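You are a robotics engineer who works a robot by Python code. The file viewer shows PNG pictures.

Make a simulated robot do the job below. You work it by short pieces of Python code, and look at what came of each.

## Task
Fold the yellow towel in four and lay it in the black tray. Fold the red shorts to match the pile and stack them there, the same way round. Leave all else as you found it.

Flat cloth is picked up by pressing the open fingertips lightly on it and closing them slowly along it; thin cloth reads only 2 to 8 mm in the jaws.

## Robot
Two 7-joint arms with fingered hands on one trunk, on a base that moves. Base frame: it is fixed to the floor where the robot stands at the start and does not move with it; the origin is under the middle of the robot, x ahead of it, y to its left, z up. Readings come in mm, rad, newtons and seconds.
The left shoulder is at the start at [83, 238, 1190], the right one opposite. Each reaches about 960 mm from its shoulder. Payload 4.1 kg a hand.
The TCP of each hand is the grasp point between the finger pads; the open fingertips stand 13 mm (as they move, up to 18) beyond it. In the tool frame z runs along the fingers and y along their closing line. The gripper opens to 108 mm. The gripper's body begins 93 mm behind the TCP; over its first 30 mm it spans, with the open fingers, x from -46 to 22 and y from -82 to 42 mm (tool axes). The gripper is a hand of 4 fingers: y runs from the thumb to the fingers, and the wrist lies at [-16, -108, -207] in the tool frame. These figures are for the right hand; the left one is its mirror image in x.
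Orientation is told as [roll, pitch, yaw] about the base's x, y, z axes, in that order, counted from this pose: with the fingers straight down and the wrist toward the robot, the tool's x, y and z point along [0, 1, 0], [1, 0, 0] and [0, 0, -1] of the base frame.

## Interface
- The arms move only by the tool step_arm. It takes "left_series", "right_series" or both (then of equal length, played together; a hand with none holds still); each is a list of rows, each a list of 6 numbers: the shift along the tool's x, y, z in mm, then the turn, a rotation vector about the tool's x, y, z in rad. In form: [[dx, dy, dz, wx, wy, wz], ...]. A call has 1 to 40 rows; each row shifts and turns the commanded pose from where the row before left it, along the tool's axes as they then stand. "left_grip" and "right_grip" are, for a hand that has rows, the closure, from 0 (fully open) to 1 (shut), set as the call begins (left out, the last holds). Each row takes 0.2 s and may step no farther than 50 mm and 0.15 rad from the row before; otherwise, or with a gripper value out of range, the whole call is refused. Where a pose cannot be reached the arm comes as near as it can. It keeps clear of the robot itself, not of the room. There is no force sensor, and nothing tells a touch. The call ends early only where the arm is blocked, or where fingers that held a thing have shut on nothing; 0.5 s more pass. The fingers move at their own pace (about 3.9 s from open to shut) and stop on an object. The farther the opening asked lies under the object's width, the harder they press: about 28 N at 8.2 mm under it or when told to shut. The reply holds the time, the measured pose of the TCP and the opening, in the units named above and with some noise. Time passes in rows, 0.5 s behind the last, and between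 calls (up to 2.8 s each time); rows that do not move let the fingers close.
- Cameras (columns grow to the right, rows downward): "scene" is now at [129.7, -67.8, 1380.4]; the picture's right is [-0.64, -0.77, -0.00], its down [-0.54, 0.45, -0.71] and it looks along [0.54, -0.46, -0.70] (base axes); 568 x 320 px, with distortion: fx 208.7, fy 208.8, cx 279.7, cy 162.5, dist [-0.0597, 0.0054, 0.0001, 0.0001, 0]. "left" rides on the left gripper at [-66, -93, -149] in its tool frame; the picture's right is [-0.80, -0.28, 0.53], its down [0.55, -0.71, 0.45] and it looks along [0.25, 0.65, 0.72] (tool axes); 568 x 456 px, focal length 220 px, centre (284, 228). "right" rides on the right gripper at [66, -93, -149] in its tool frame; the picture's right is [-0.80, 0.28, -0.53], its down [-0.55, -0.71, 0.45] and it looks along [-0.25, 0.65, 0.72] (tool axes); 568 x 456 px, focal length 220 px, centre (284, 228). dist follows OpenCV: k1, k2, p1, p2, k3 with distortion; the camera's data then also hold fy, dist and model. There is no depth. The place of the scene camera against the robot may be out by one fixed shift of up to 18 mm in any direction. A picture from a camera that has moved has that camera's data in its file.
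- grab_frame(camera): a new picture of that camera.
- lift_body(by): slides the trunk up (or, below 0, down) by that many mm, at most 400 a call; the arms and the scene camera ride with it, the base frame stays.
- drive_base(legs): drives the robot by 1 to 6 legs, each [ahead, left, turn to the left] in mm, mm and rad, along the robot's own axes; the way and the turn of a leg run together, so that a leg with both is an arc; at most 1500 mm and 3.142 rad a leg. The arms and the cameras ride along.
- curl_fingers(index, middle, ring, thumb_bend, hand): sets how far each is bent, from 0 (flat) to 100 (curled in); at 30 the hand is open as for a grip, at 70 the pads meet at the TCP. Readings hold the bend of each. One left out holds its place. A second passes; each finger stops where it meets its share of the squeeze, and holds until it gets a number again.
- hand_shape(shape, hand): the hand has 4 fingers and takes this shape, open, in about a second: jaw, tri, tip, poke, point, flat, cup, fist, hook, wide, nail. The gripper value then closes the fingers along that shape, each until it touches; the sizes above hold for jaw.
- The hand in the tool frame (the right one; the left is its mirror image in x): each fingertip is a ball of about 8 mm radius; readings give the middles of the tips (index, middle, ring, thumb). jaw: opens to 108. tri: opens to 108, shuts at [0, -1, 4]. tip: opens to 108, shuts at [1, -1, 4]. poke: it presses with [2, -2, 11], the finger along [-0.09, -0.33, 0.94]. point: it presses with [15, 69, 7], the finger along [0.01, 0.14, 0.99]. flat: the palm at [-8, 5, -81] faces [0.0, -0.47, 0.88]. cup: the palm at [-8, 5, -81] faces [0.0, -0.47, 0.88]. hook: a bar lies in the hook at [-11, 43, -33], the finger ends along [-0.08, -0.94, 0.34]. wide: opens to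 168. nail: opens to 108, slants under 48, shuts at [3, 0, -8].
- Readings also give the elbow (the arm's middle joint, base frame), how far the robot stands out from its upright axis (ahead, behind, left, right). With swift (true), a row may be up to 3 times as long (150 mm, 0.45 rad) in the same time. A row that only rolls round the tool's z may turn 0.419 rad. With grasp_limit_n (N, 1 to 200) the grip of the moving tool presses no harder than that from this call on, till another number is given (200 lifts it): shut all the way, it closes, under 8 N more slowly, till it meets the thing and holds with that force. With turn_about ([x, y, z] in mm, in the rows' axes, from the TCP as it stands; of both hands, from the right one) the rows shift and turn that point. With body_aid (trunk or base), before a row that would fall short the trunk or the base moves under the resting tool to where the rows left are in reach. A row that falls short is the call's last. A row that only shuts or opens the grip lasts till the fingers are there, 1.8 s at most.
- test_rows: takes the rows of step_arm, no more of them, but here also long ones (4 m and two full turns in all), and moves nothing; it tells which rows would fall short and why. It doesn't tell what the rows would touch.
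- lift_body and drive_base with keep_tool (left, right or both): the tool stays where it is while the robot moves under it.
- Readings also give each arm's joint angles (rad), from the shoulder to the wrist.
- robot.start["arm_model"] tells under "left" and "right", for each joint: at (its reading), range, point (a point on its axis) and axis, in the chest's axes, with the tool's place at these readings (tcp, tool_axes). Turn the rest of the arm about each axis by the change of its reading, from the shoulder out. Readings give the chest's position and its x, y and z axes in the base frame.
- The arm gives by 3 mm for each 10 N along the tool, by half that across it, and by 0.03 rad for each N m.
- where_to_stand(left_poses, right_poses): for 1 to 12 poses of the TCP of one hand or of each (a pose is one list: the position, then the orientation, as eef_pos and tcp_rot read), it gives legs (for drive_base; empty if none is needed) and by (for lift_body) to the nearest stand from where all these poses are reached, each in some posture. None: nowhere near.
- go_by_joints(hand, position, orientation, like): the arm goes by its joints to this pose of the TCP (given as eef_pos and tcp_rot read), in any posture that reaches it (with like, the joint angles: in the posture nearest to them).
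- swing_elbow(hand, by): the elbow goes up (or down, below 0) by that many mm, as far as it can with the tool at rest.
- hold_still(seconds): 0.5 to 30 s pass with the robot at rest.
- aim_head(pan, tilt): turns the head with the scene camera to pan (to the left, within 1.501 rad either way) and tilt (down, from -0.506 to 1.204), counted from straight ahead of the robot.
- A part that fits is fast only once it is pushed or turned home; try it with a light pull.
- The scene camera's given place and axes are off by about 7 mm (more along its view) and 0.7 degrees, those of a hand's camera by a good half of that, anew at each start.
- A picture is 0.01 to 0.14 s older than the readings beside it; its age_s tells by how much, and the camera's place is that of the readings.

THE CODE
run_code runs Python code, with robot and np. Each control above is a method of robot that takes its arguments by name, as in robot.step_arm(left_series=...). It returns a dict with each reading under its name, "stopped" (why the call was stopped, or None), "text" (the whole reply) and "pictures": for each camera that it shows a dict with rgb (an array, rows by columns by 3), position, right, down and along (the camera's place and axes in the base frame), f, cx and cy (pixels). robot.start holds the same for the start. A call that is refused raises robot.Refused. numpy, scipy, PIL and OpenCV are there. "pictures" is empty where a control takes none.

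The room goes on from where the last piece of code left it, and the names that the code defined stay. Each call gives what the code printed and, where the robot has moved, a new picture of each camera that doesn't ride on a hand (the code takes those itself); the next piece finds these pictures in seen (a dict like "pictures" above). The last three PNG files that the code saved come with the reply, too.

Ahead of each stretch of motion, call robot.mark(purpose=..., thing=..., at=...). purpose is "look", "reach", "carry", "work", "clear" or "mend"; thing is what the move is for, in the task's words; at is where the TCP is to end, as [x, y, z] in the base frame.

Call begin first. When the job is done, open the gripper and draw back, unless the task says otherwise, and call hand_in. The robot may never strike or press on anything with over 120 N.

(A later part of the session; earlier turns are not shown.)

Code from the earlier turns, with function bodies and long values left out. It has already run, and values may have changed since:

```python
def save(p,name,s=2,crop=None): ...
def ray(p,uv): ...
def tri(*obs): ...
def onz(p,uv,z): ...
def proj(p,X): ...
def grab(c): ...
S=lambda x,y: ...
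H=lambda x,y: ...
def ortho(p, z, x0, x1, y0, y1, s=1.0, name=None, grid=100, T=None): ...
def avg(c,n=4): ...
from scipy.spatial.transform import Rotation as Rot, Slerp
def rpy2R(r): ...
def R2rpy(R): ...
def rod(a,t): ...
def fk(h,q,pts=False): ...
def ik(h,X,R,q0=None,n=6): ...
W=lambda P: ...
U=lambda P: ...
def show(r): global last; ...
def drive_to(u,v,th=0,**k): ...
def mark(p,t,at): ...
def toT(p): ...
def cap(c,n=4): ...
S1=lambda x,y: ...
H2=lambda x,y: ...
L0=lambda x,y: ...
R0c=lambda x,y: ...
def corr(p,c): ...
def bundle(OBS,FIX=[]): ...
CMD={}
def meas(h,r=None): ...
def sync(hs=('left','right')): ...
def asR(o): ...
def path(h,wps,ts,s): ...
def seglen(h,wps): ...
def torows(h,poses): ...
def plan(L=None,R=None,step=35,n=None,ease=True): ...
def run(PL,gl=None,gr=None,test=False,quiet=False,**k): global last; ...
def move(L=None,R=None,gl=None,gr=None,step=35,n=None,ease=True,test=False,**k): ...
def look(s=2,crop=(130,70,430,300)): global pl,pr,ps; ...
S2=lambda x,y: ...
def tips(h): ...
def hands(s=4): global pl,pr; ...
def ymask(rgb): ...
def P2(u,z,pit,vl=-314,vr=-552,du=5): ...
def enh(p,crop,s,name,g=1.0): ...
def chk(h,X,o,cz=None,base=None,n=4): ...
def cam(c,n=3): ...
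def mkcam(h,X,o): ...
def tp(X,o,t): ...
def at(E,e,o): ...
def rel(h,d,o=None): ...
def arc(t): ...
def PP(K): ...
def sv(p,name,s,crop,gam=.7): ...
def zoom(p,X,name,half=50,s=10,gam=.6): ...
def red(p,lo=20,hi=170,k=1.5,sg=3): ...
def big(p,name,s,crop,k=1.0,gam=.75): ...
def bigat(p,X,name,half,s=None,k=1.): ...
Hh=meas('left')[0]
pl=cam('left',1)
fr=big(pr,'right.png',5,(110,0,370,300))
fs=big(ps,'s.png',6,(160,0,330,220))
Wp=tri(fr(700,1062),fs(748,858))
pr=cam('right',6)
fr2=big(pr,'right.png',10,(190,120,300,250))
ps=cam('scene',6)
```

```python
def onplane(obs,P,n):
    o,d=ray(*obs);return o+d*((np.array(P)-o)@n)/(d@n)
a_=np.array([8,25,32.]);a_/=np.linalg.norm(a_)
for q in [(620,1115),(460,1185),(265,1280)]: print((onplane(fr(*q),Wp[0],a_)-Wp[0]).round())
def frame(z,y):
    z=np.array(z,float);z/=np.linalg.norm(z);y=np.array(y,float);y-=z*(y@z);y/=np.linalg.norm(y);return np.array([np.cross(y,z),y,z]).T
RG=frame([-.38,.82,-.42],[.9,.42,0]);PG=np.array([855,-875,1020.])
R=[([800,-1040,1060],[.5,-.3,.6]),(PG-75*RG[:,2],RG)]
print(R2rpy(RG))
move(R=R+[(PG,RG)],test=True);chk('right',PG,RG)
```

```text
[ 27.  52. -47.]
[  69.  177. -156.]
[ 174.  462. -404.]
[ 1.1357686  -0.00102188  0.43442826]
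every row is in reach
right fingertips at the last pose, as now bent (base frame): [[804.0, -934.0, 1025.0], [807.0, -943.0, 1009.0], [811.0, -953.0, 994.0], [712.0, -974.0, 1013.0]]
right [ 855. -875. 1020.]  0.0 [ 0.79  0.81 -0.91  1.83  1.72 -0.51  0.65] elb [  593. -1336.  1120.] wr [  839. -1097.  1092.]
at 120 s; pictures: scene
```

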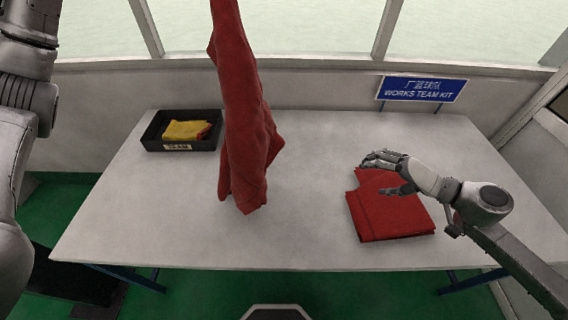

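```python
mark('reach','red shorts',PG)
pr_old=pr
r=move(R=R,step=42,gr=.05)
pr=cam('right',4);ps=cam('scene',3)
save(pr,'left.png',2);fr3=big(pr,'right.png',3,(60,60,460,456));save(ps,'s.png',6,(200,60,400,230))
print(tips('right'),(proj(pr,Wp[0])*2).round(),(proj(pr,PG)*2).round())
```

```text
stopped None t 123.4 base [ 243.7 -877. ] 0.003 chest [ 252.  -875.2 1285.6]
left [ 830.  -776.6 1439.5] [-0.005 -0.855 -1.848] w 0.0 bend [66.0, 70.0, 71.0, 70.0] q [ 1.28  0.84 -0.28  1.45  2.52 -1.37 -0.66] elb [ 659.  -435.6 1293. ]
right [ 883.9 -935.5 1051.3] [ 1.133 -0.005  0.438] w 102.0 bend [32.0, 32.0, 32.0, 33.0] q [ 0.94  0.96 -1.26  1.49 -0.35  0.53  2.76] elb [  602.5 -1363.6  1183. ]
  err right [ 0.3  1.2 -0.3] [-0.001 -0.005  0.003] w 102.0 [32.0, 32.0, 32.0, 33.0]
[[ 933.2 -903.2 1057.7]
 [ 937.3 -910.6 1041.8]
 [ 942.9 -920.9 1025.4]
 [ 831.5 -961.5 1044. ]] [543. 595.] [499. 586.]
at 123 s; pictures: scene, left.png, right.png, s.png
```

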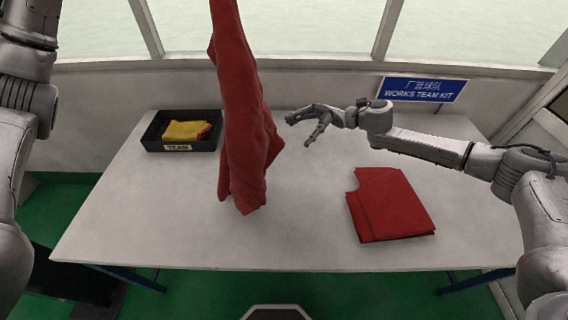

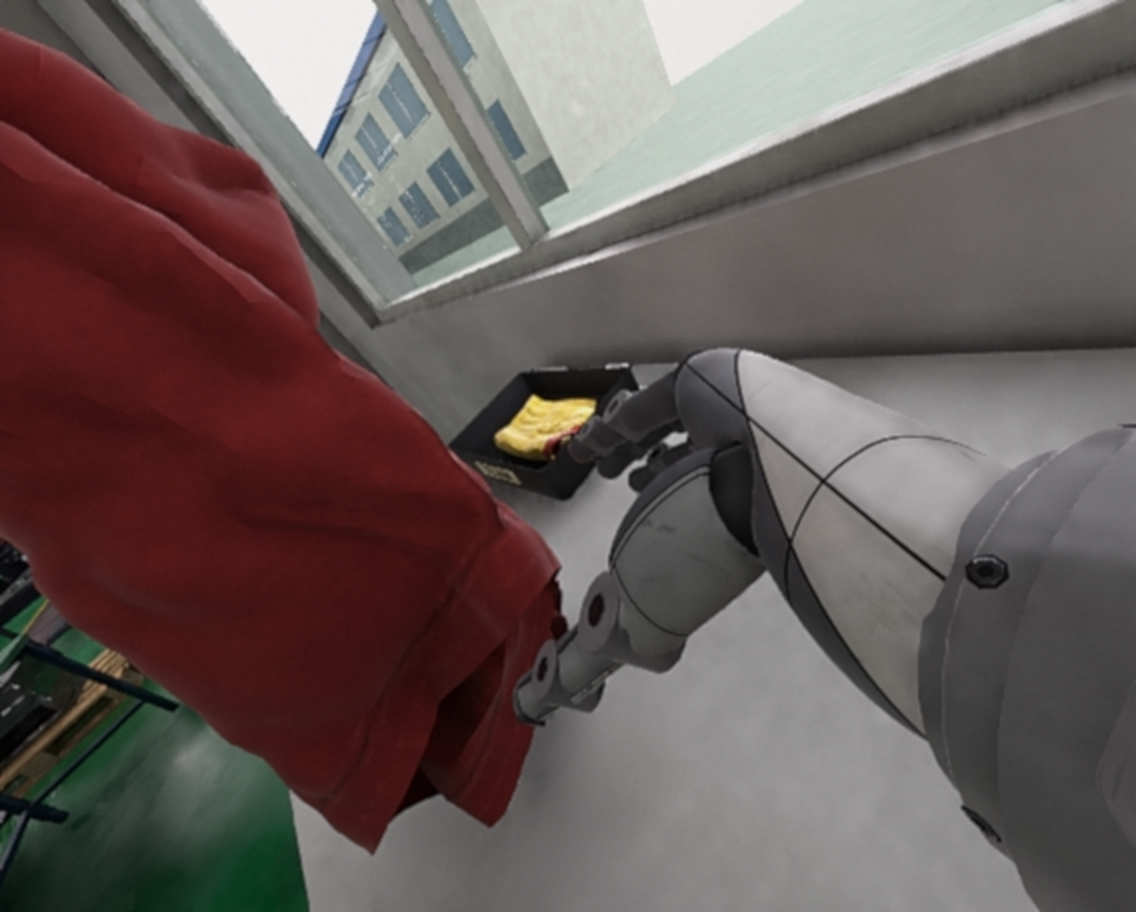

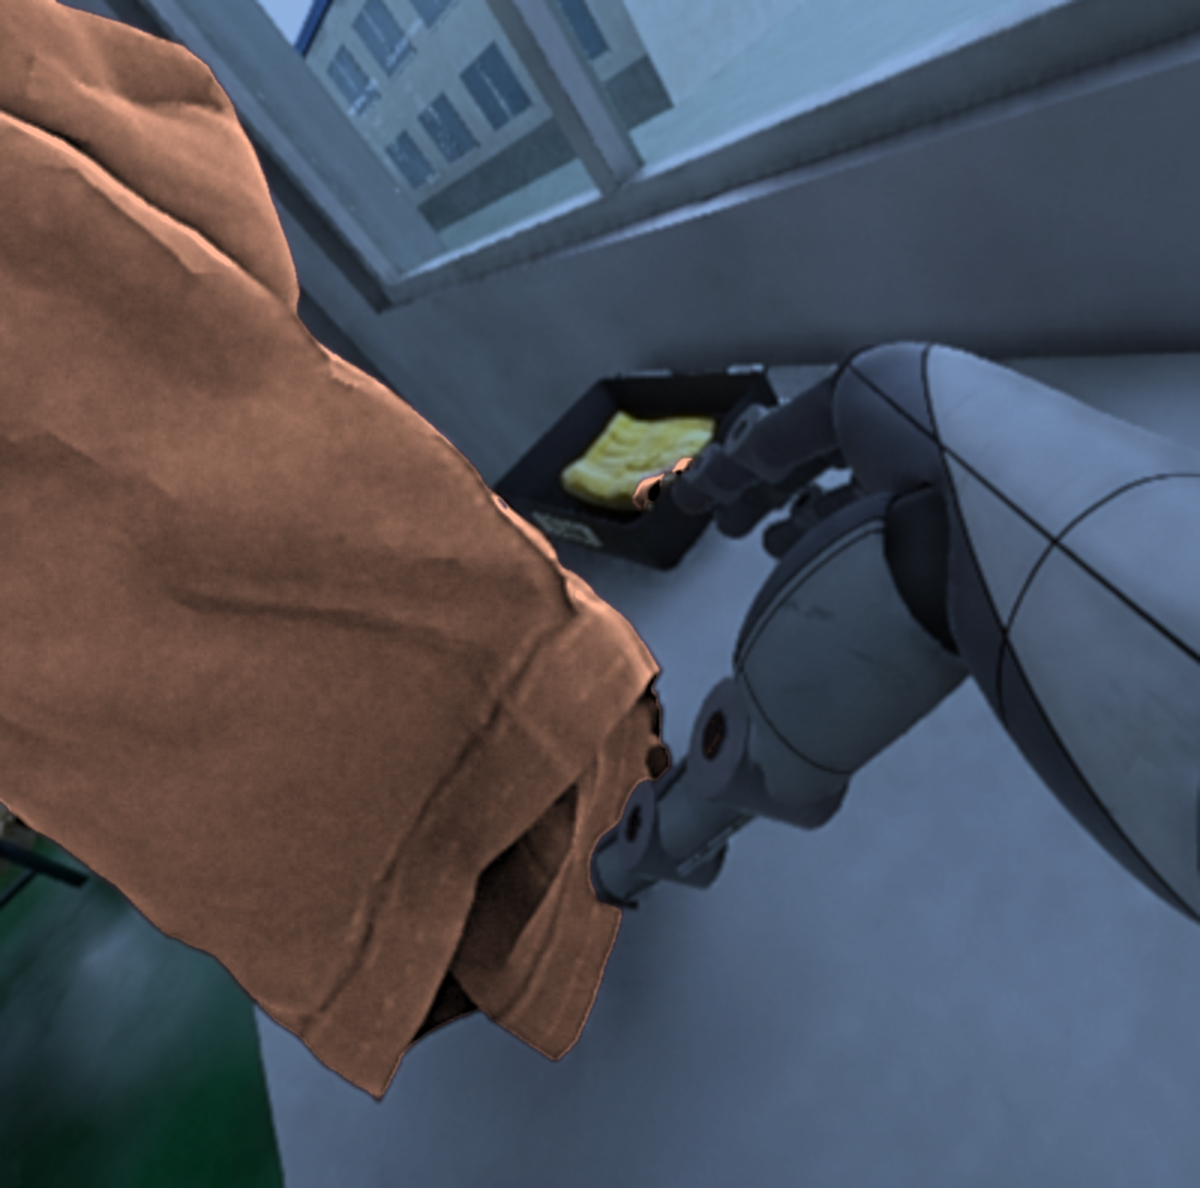

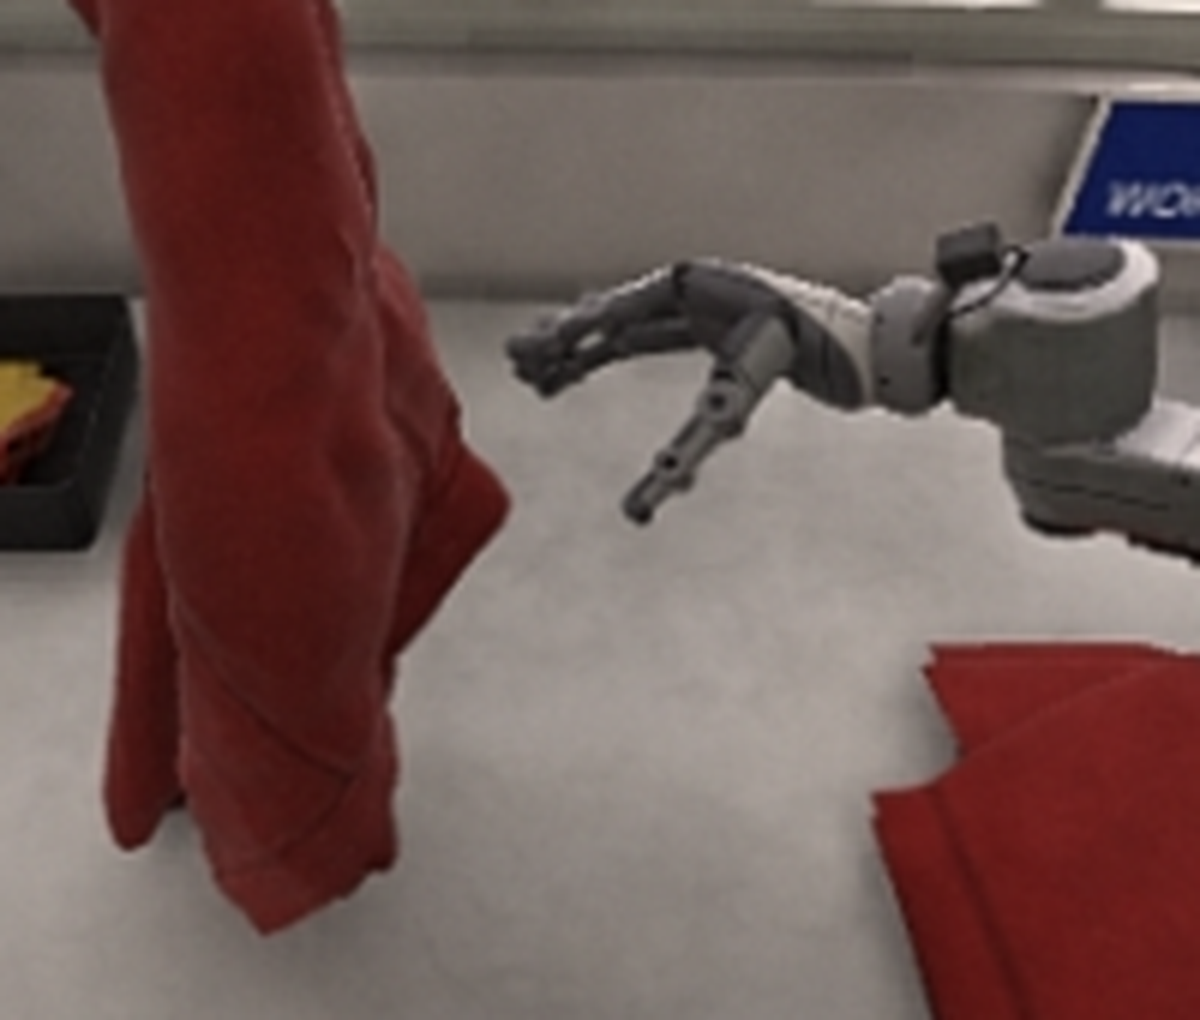

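```python
sc=lambda x,y:(ps,(200+x/6,60+y/6))
print(tri(fr3(660,672),fr2(597,930)),tri(fr3(660,672),sc(512,503)),tri(fr3(660,672),fr2(597,930),sc(512,503)))
print(tri(fr3(578,608),fr2(645,780)),tri(fr3(578,608),sc(462,440)))
print('pocket',tri(fr3(470,655),fr2(515,670)),tri(fr3(180,598),fr2(575,205)))
print((proj(ps,tips('right'))-[200,60])*6)
print('back edge',tri(fr3(660,742),fr(565,1130)),tri(fr3(668,770),fr(265,1280)))
```

```text
(array([ 881.3, -889.7, 1008.9]), [3.5, 3.5]) (array([ 877.9, -899.8, 1007.2]), [6.7, 6.7]) (array([ 874.6, -898.9, 1010.3]), [7.7, 4.7, 7.0])
(array([ 880.8, -872.1, 1042. ]), [0.8, 0.8]) (array([ 880.1, -875.6, 1042.7]), [0.9, 0.9])
pocket (array([ 846.1, -853.9, 1048.6]), [3.3, 3.3]) (array([ 805.1, -843.4, 1129.9]), [1.7, 1.7])
[[514.24677735 351.68331846]
 [526.82433564 370.68138918]
 [543.94460077 387.94565068]
 [635.14692795 504.09387066]]
back edge (array([ 868. , -855.7,  950. ]), [2.2, 2.2]) (array([ 878.4, -701.8,  760.8]), [0.8, 0.8])
at 123 s; pictures: none, as the robot has not moved
```

```python
PG=np.array([866,-870,1024.])
r=move(R=[(PG,RG)],n=6,gr=.35,quiet=True)
pr=cam('right',2);save(pr,'left.png',2)
r=move(R=[(PG,RG)],n=8,gr=1,quiet=True)
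pr=cam('right',3);ps=cam('scene',3)
fr3=big(pr,'right.png',5,(150,170,380,420));save(ps,'s.png',6,(200,60,400,230))
```

```text
err right [-0.1  1.2 -1.3] [ 0.001 -0.004  0.003] w 70.5 [44.0, 44.0, 44.0, 44.0]
  err right [ 0.1  0.9 -1.1] [-0.001 -0.005  0.003] w 0.0 [70.0, 70.0, 72.0, 70.0]
at 130 s; pictures: scene, left.png, right.png, s.png
```

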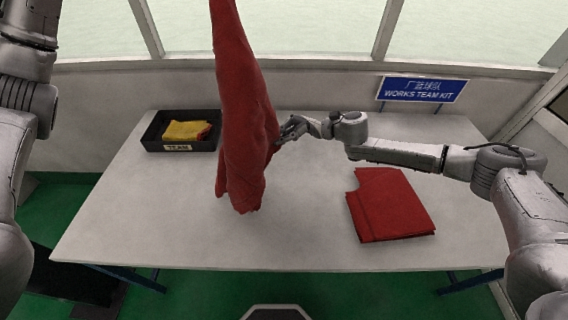

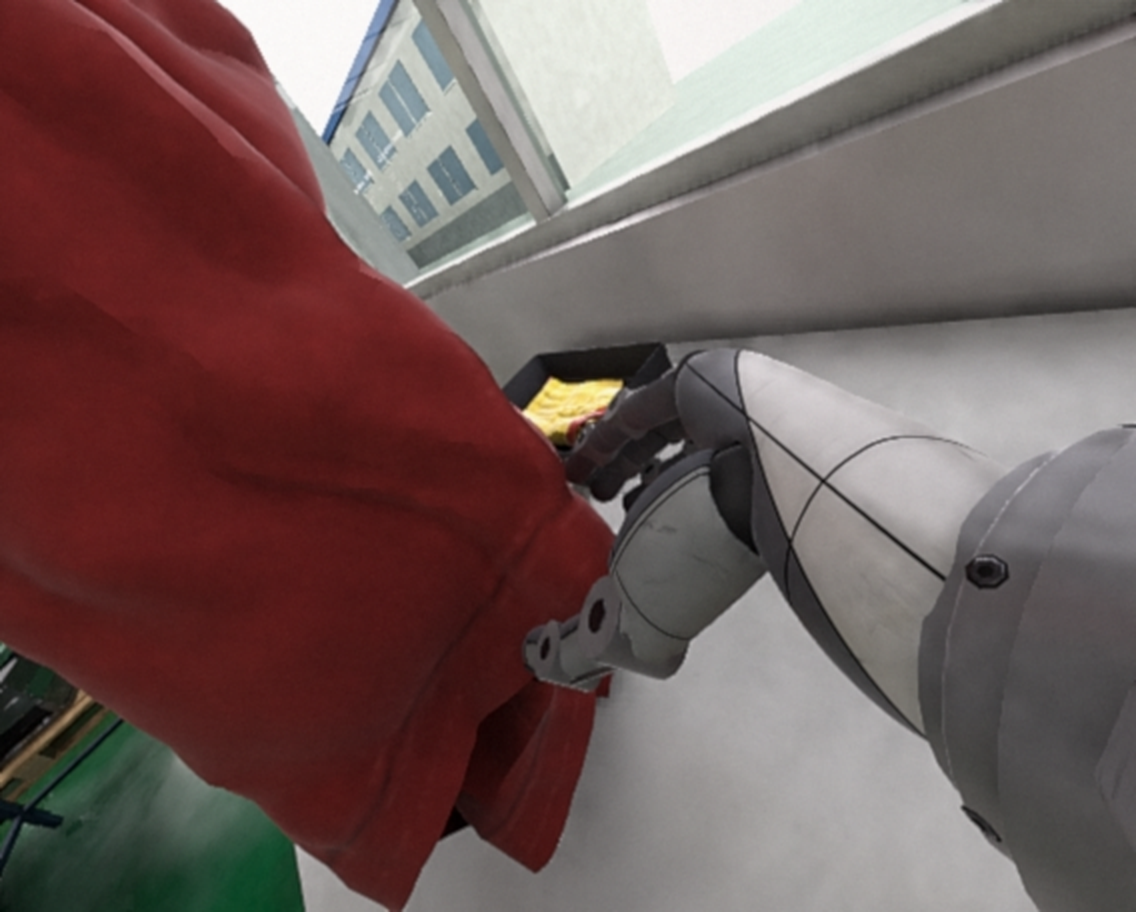

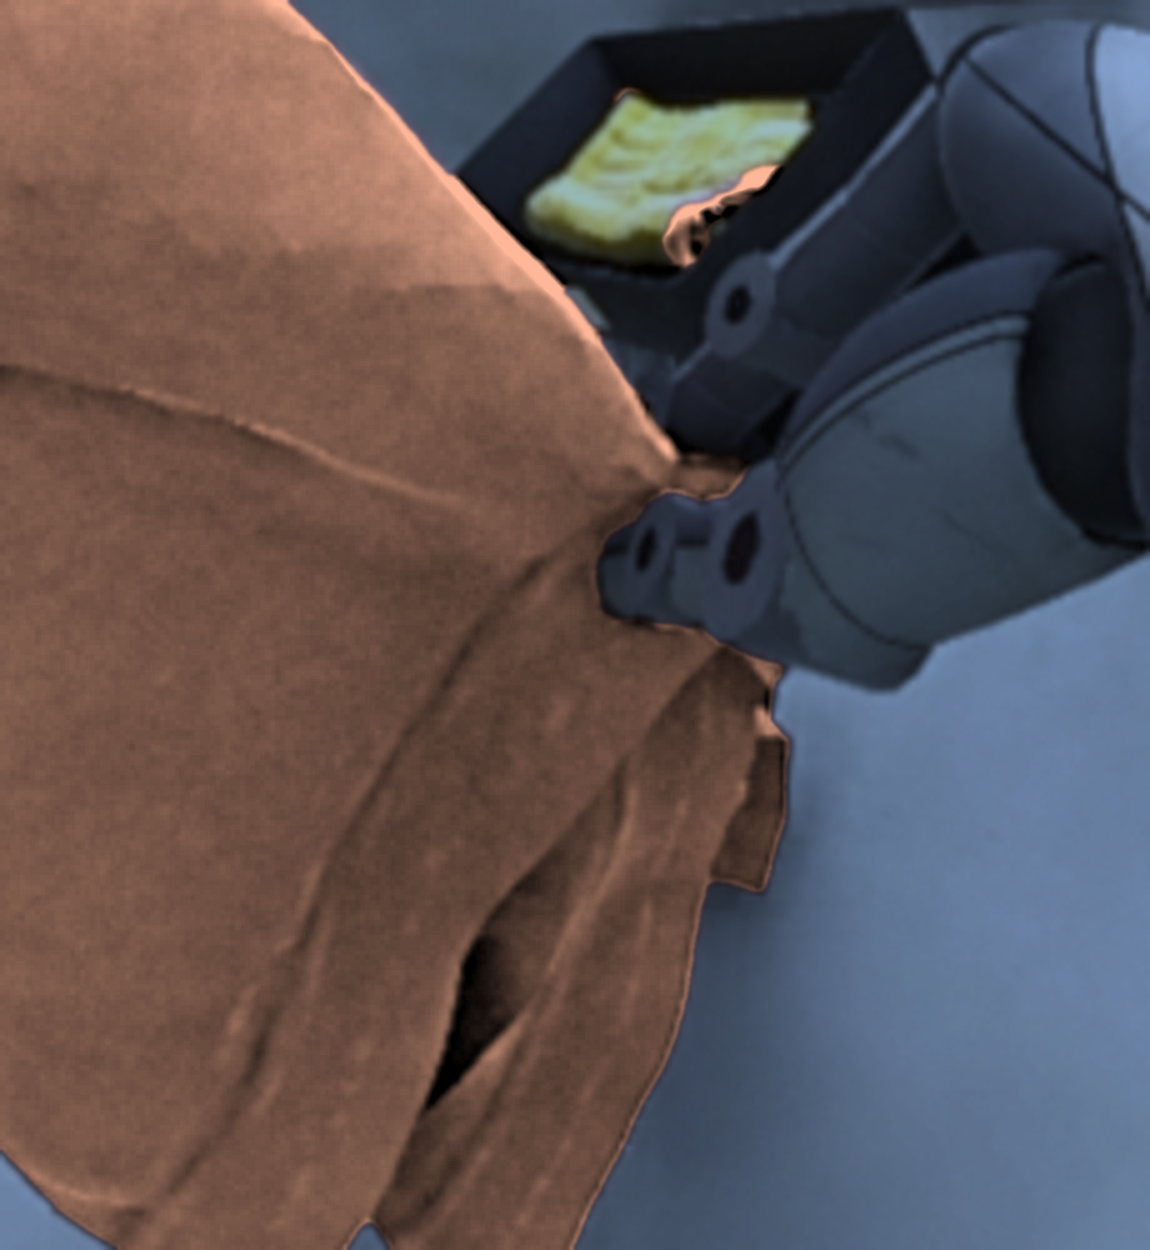

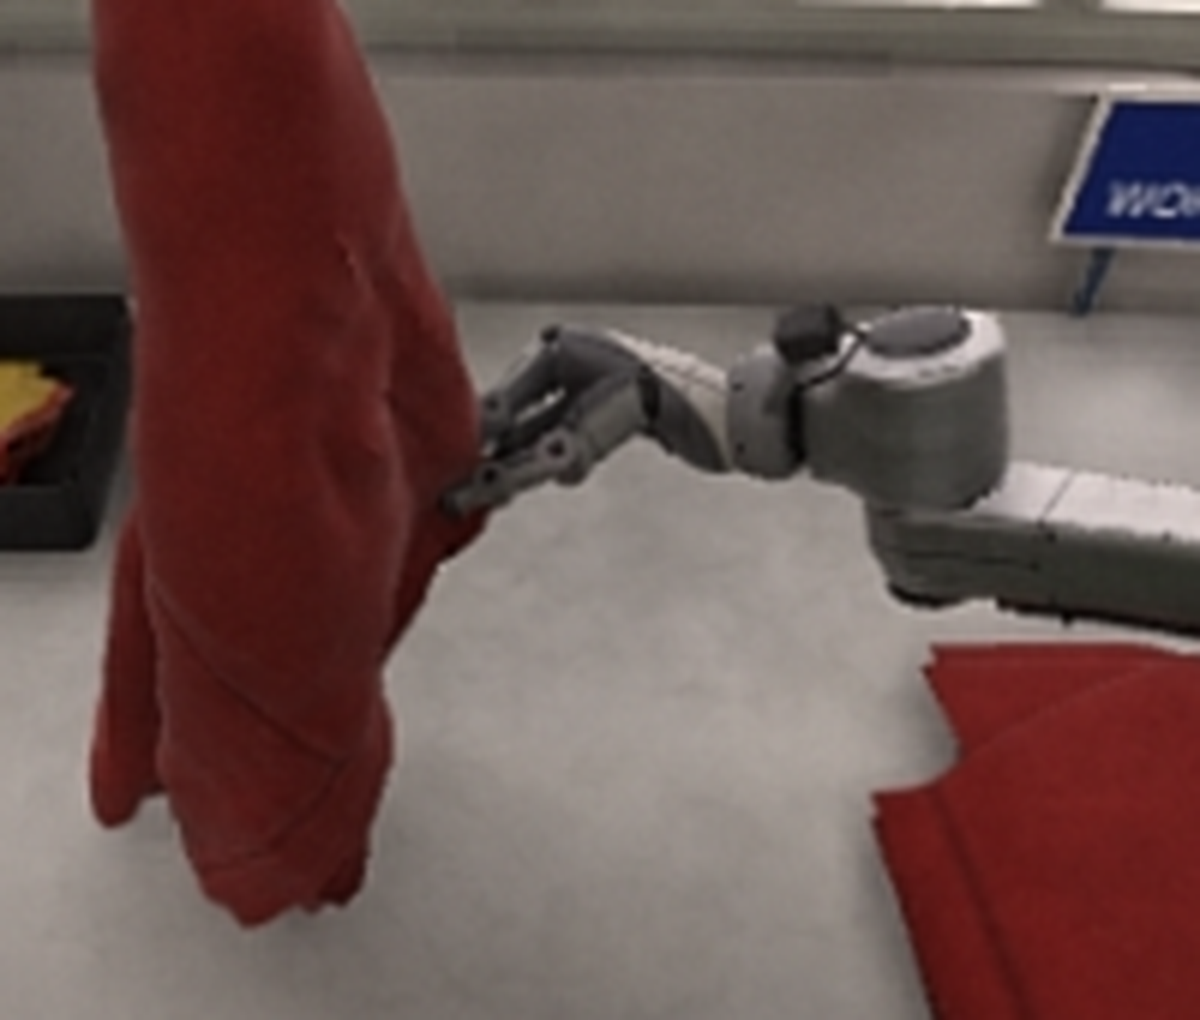

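```python
L0_,RL0=CMD['left'];R0_,RR0=CMD['right']
L1=np.array([800,-675,1430.]);R1=np.array([800,-1083,1315.])
RL1=rpy2R([0,-.8,-.75]);RR1=rpy2R([.55,-.45,.3])
d0=R0_-L0_;d1=R1-L1
L=[];R=[]
for t in np.linspace(.2,1,5):
    d=d0*(1-t)+d1*t;d*=((1-t)*np.linalg.norm(d0)+t*np.linalg.norm(d1)-12*np.sin(np.pi*t))/np.linalg.norm(d)
    l=L0_*(1-t)+L1*t
    L.append((l,Slerp([0,1],Rot.from_matrix([RL0,RL1]))(t).as_matrix()));R.append((l+d,Slerp([0,1],Rot.from_matrix([RR0,RR1]))(t).as_matrix()))
move(L=L,R=R,step=28,test=True)
mark('work','red shorts',R1)
r=move(L=L,R=R,step=28)
robot.hold_still(seconds=2)
look(crop=(100,0,460,280));fs=big(ps,'s.png',4,(100,0,460,280))
```

```text
every row is in reach
left fingertips at the last pose, as now bent (base frame): [[731.0, -764.0, 1435.0], [738.0, -753.0, 1433.0], [748.0, -738.0, 1432.0], [724.0, -755.0, 1428.0]]
right fingertips at the last pose, as now bent (base frame): [[682.0, -1148.0, 1317.0], [690.0, -1162.0, 1307.0], [693.0, -1180.0, 1301.0], [674.0, -1158.0, 1308.0]]
stopped None t 134.4 base [ 243.7 -877. ] 0.003 chest [ 249.3 -875.1 1285.1]
left [ 799.6 -672.  1429.7] [ 0.002 -0.803 -0.753] w 0.0 bend [66.0, 70.0, 71.0, 70.0] q [ 1.1   1.71 -0.64  2.37  1.22 -0.35  0.81] elb [ 410.  -275.7 1395. ]
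right [  799.1 -1080.8  1315.2] [ 0.553 -0.445  0.3  ] w 0.0 bend [70.0, 71.0, 72.0, 70.0] q [ 1.97  1.76 -1.97  2.12 -0.6   0.2   2.94] elb [  410.5 -1460.1  1440. ]
  err left [-0.4  3.  -0.3] [-0.001 -0.003 -0.001] w 0.0 [66.0, 70.0, 71.0, 70.0]
  err right [-0.9  2.2  0.2] [0.001 0.006 0.001] w 0.0 [70.0, 71.0, 72.0, 70.0]
at 140 s; pictures: scene, left.png, right.png, s.png
```

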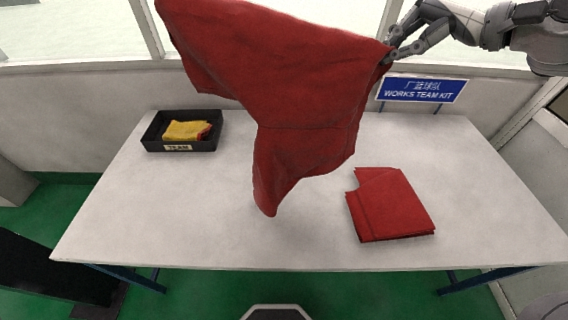

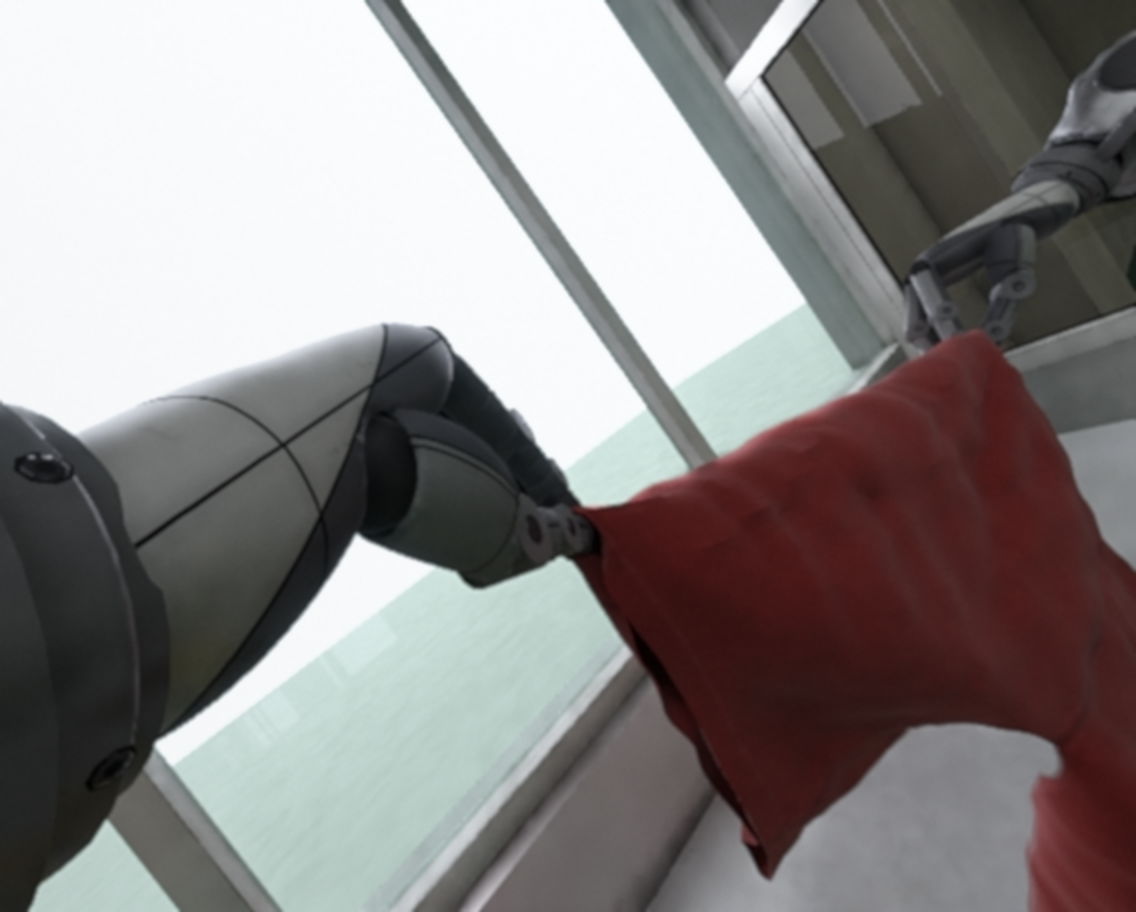

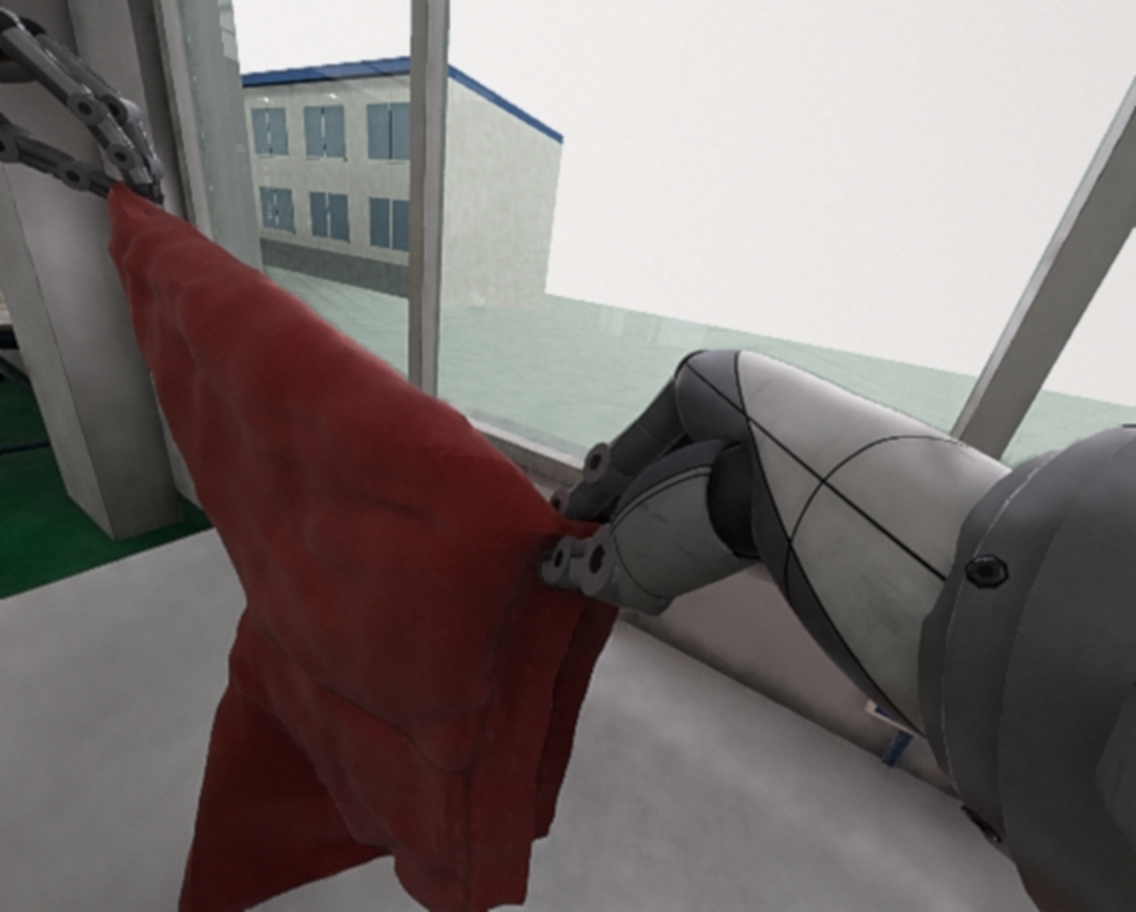

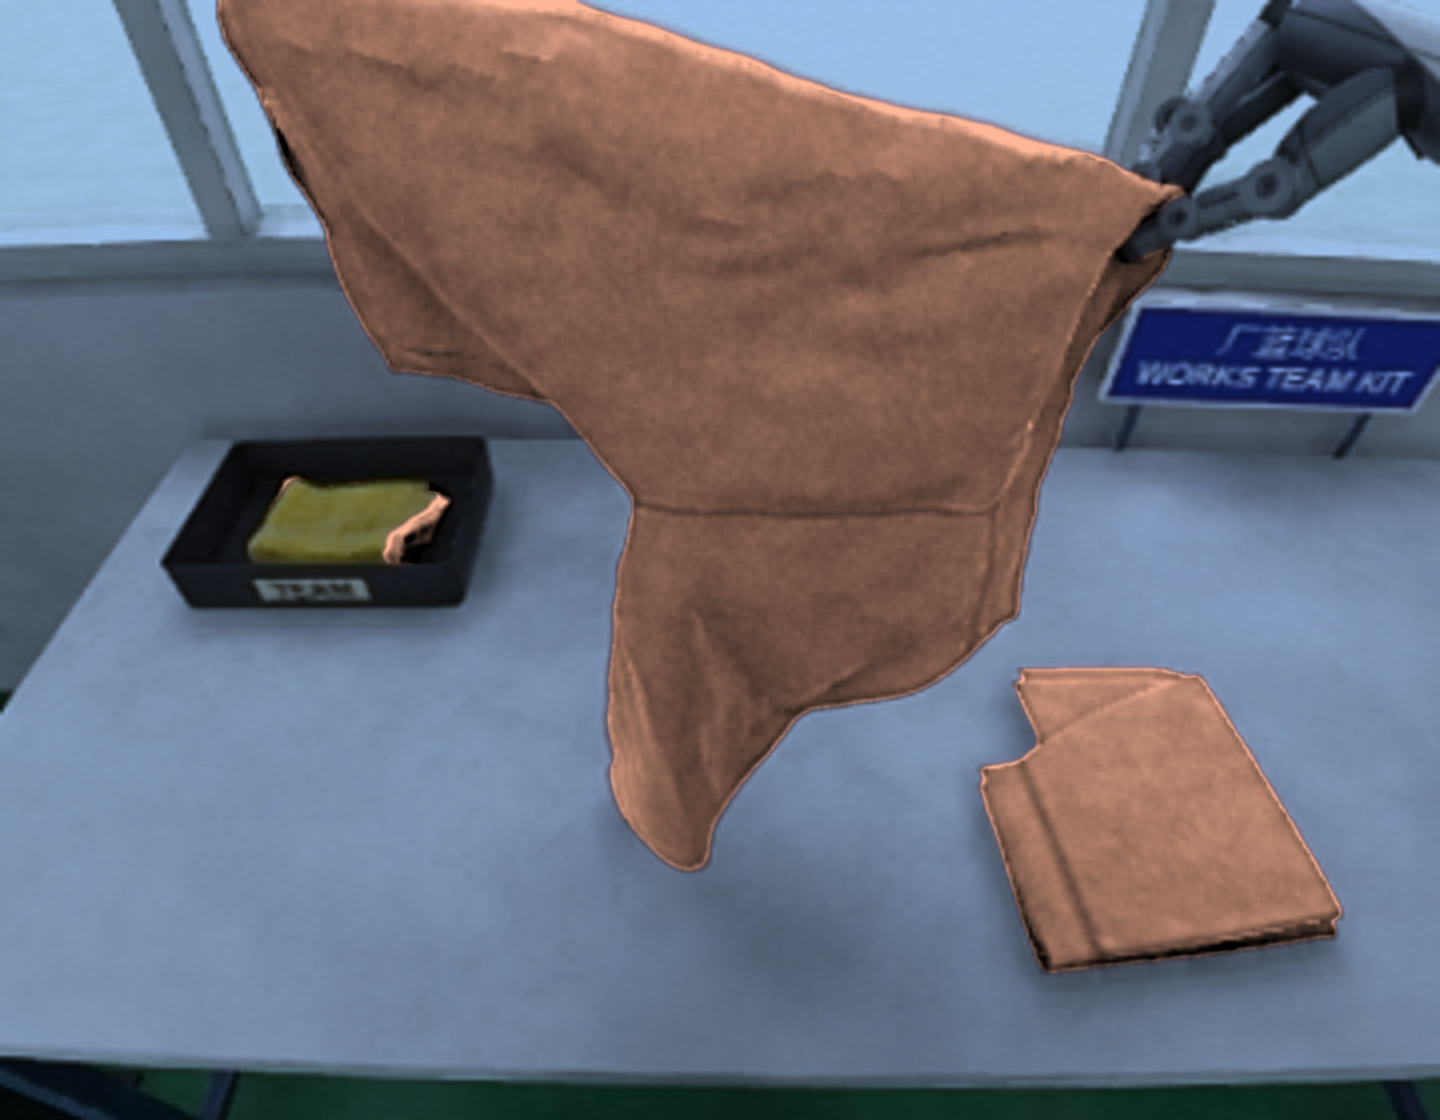

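```python
print('crotch',tri(fs(635,505),(pl,H2(1058,750)),(pr,H2(247,607))))
print('inner hem',tri(fs(390,370),(pl,H2(770,878))))
print('waist centre',tri(fs(995,508),(pr,H2(470,768))))
for z in [810,830,850]: print(onz(*fs(700,868),z))
def test_path(L,R,**k): move(L=L,R=R,test=True,**k)
L=[([700,-560,1435],[0,-.8,-.8]),([625,-480,1425],[0,-.75,-.9]),([650,-495,1360],[0,-.7,-.9]),([725,-565,1260],[0,-.6,-.8]),([800,-630,1160],[0,-.5,-.7])]
R=[([700,-968,1320],[.45,-.45,.6]),([625,-888,1310],[.35,-.4,.8]),([650,-903,1245],[.35,-.4,.8]),([725,-973,1145],[.35,-.3,.6]),([800,-1038,1045],[.35,-.2,.45])]
test_path(L,R,step=30)
```

```text
crotch (array([ 772. , -834.4, 1155. ]), [1.5, 1.8, 3.0])
inner hem (array([ 853.9, -677.9, 1197. ]), [0.2, 0.2])
waist centre (array([  782.5, -1050.7,  1150.7]), [1.3, 1.3])
[ 712.2 -870.8  810. ]
[ 702.4 -871.2  830. ]
[ 692.6 -871.6  850. ]
every row is in reach
left fingertips at the last pose, as now bent (base frame): [[737.0, -721.0, 1161.0], [742.0, -708.0, 1161.0], [751.0, -693.0, 1160.0], [728.0, -710.0, 1157.0]]
right fingertips at the last pose, as now bent (base frame): [[686.0, -1104.0, 1045.0], [694.0, -1120.0, 1038.0], [698.0, -1138.0, 1035.0], [678.0, -1116.0, 1039.0]]
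at 140 s; pictures: scene
```

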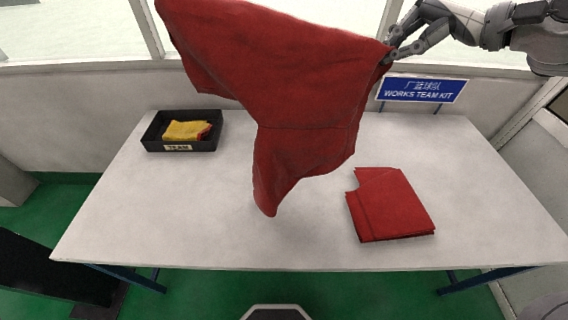

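```python
L=[([725,-560,1438],[0,-.8,-.8]),([675,-480,1425],[0,-.75,-.85]),([690,-490,1365],[0,-.7,-.85]),([750,-560,1265],[0,-.6,-.8]),([815,-630,1150],[0,-.45,-.7])]
R=[([725,-968,1323],[.45,-.45,.5]),([675,-888,1310],[.35,-.4,.65]),([690,-898,1250],[.35,-.4,.65]),([750,-968,1150],[.35,-.3,.55]),([815,-1038,1035],[.35,-.15,.4])]
mark('work','red shorts',[1150,-668,825])
r=move(L=L,R=R,step=28)
look(crop=(100,0,460,280));fs=big(ps,'s.png',4,(100,0,460,280))
```

```text
stopped None t 146.9 base [ 243.7 -877. ] 0.003 chest [ 250.1 -874.7 1285.6]
left [ 814.1 -627.4 1150.1] [-0.004 -0.45  -0.699] w 0.0 bend [66.0, 70.0, 71.0, 70.0] q [ 1.03  1.66 -1.31  2.34  0.47 -0.24  1.11] elb [ 427.6 -270.9 1357. ]
right [  814.9 -1036.9  1034.4] [ 0.351 -0.147  0.4  ] w 0.0 bend [70.0, 71.0, 72.0, 70.0] q [ 1.63  1.31 -2.2   2.1  -0.31 -0.23  2.43] elb [  568.4 -1402.4  1396. ]
  err left [-0.9  2.6  0.1] [-0.003  0.002 -0.   ] w 0.0 [66.0, 70.0, 71.0, 70.0]
  err right [-0.1  1.1 -0.6] [-0.     0.003 -0.   ] w 0.0 [70.0, 71.0, 72.0, 70.0]
at 147 s; pictures: scene, left.png, right.png, s.png
```

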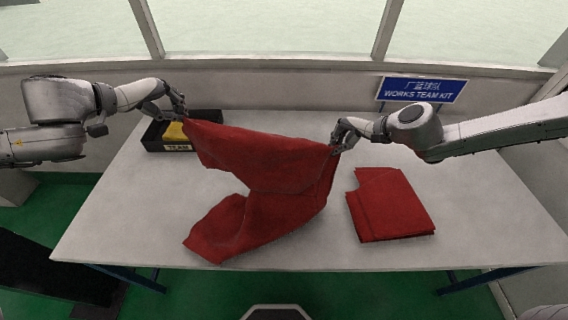

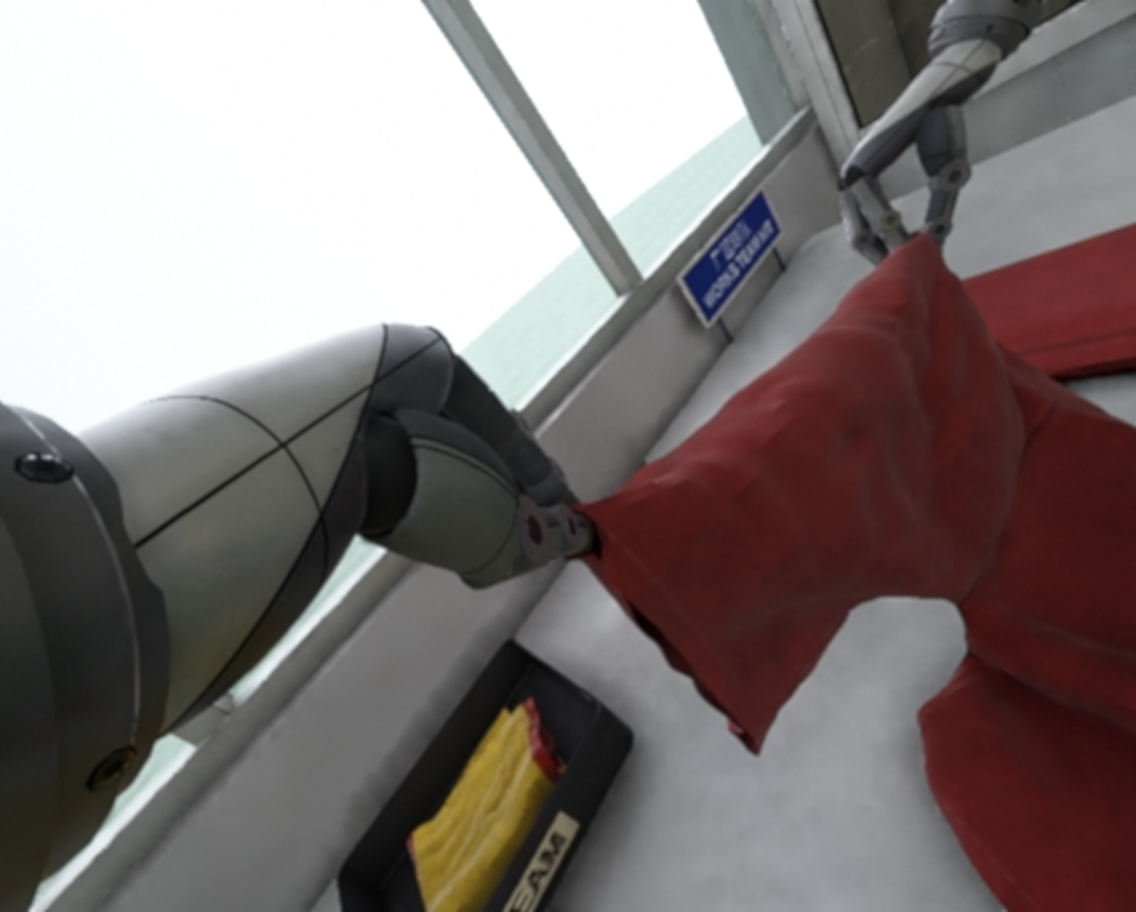

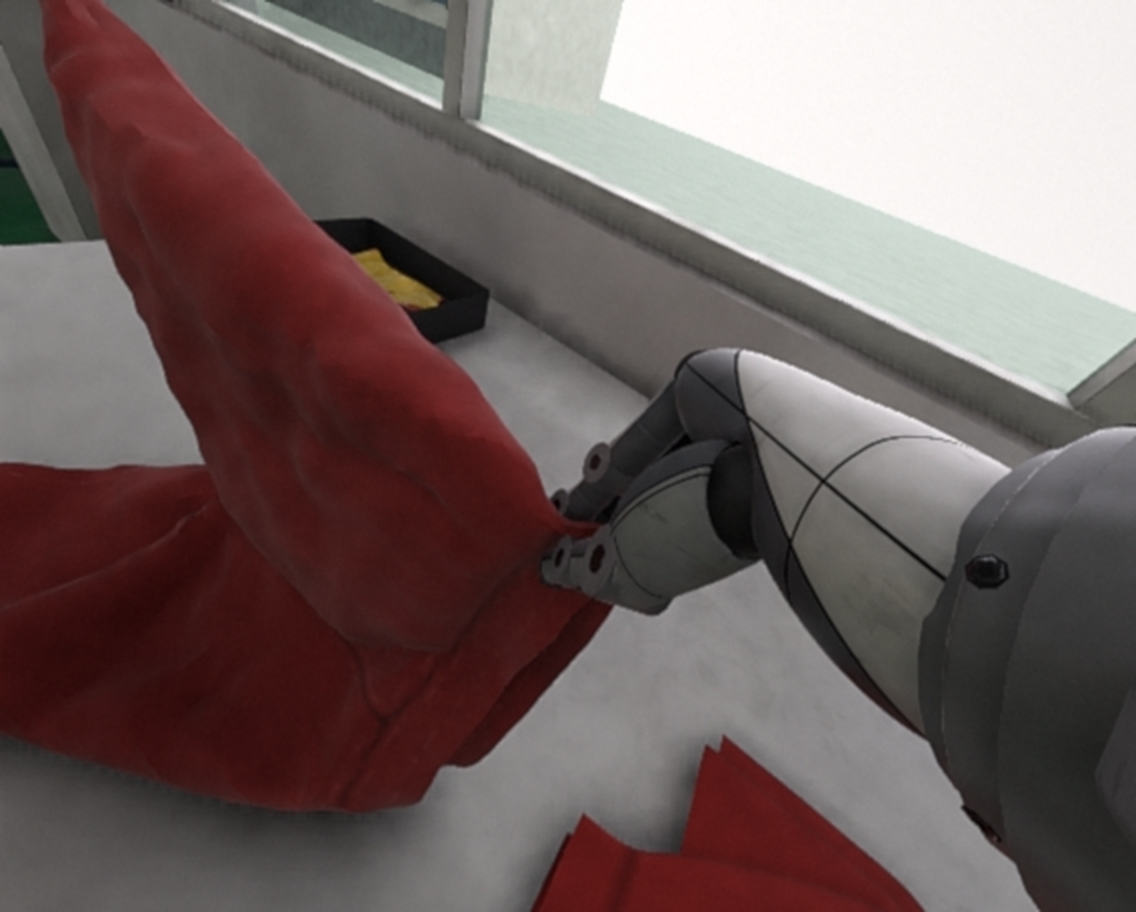

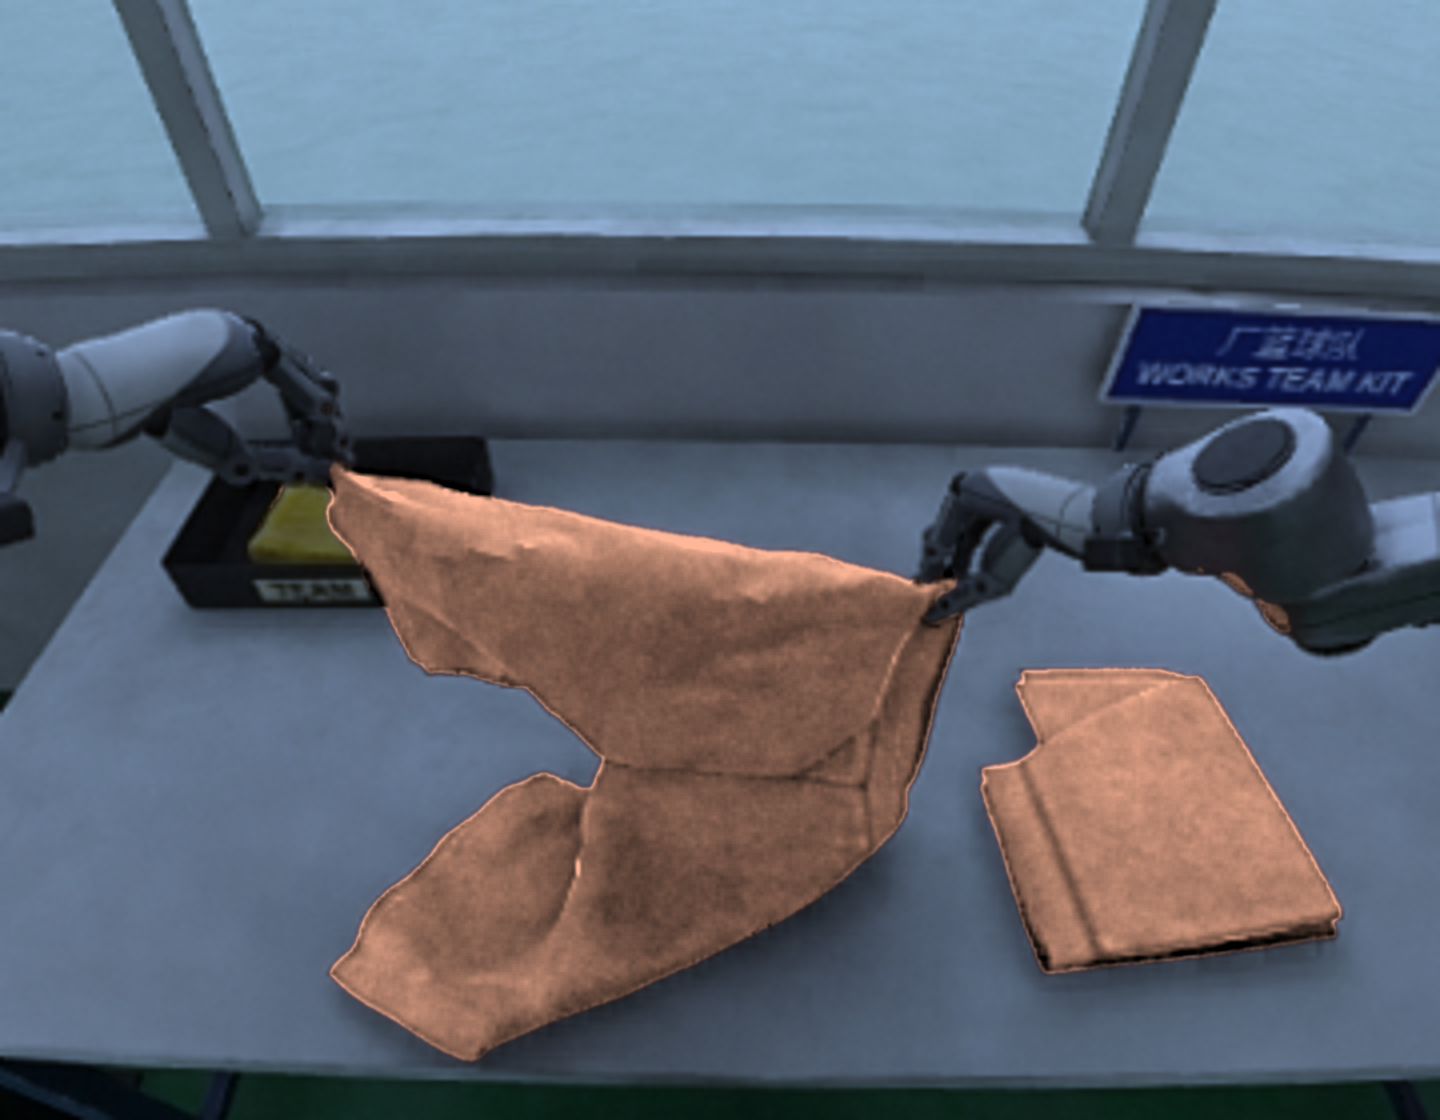

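```python
r=drive_to(358,-880);sync()
L=[([1000,-650,1075],[0,-.35,-.6]),([1085,-664,975],[0,-.2,-.5]),([1135,-668,890],[0,-.1,-.45]),([1152,-668,828],[0,0,-.4])]
R=[([965,-1055,975],[.3,-.05,.35]),([1000,-1066,910],[.25,.05,.25]),([1014,-1068,862],[.2,.15,.2]),([1018,-1068,828],[.15,.25,.15])]
test_path(L,R,step=25)
```

```text
stopped None t 149.3 base [ 361.8 -874.8] 0.006 chest [ 365.5 -877.2 1285.6]
left [ 929.4 -631.2 1150.1] [-0.002 -0.45  -0.702] w 0.0 bend [66.0, 70.0, 71.0, 70.0] q [ 1.03  1.66 -1.3   2.34  0.47 -0.24  1.11] elb [ 544.5 -273.7 1357. ]
right [  929.7 -1040.6  1035.2] [ 0.349 -0.148  0.397] w 0.0 bend [70.0, 71.0, 72.0, 70.0] q [ 1.64  1.31 -2.2   2.1  -0.31 -0.23  2.43] elb [  682.3 -1405.5  1396. ]
every row is in reach
left fingertips at the last pose, as now bent (base frame): [[1086.0, -795.0, 823.0], [1088.0, -781.0, 825.0], [1093.0, -764.0, 827.0], [1075.0, -787.0, 826.0]]
right fingertips at the last pose, as now bent (base frame): [[903.0, -1158.0, 825.0], [903.0, -1176.0, 821.0], [902.0, -1195.0, 823.0], [892.0, -1167.0, 826.0]]
at 150 s; pictures: scene
```

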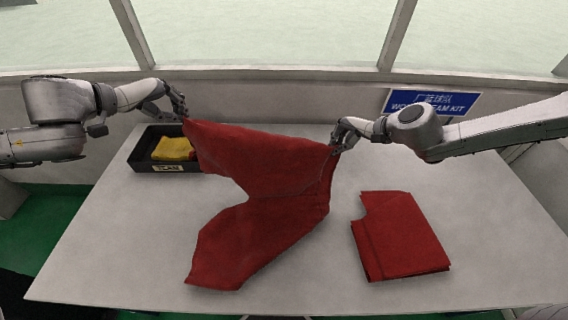

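```python
look(crop=(100,40,460,320));fs=big(ps,'s.png',6,(165,105,365,305));fr=big(pr,'right.png',4,(0,180,340,456));fl=big(pl,'left.png',3,(270,100,568,456))
```

```text
at 151 s; pictures: s.png, right.png, left.png
```

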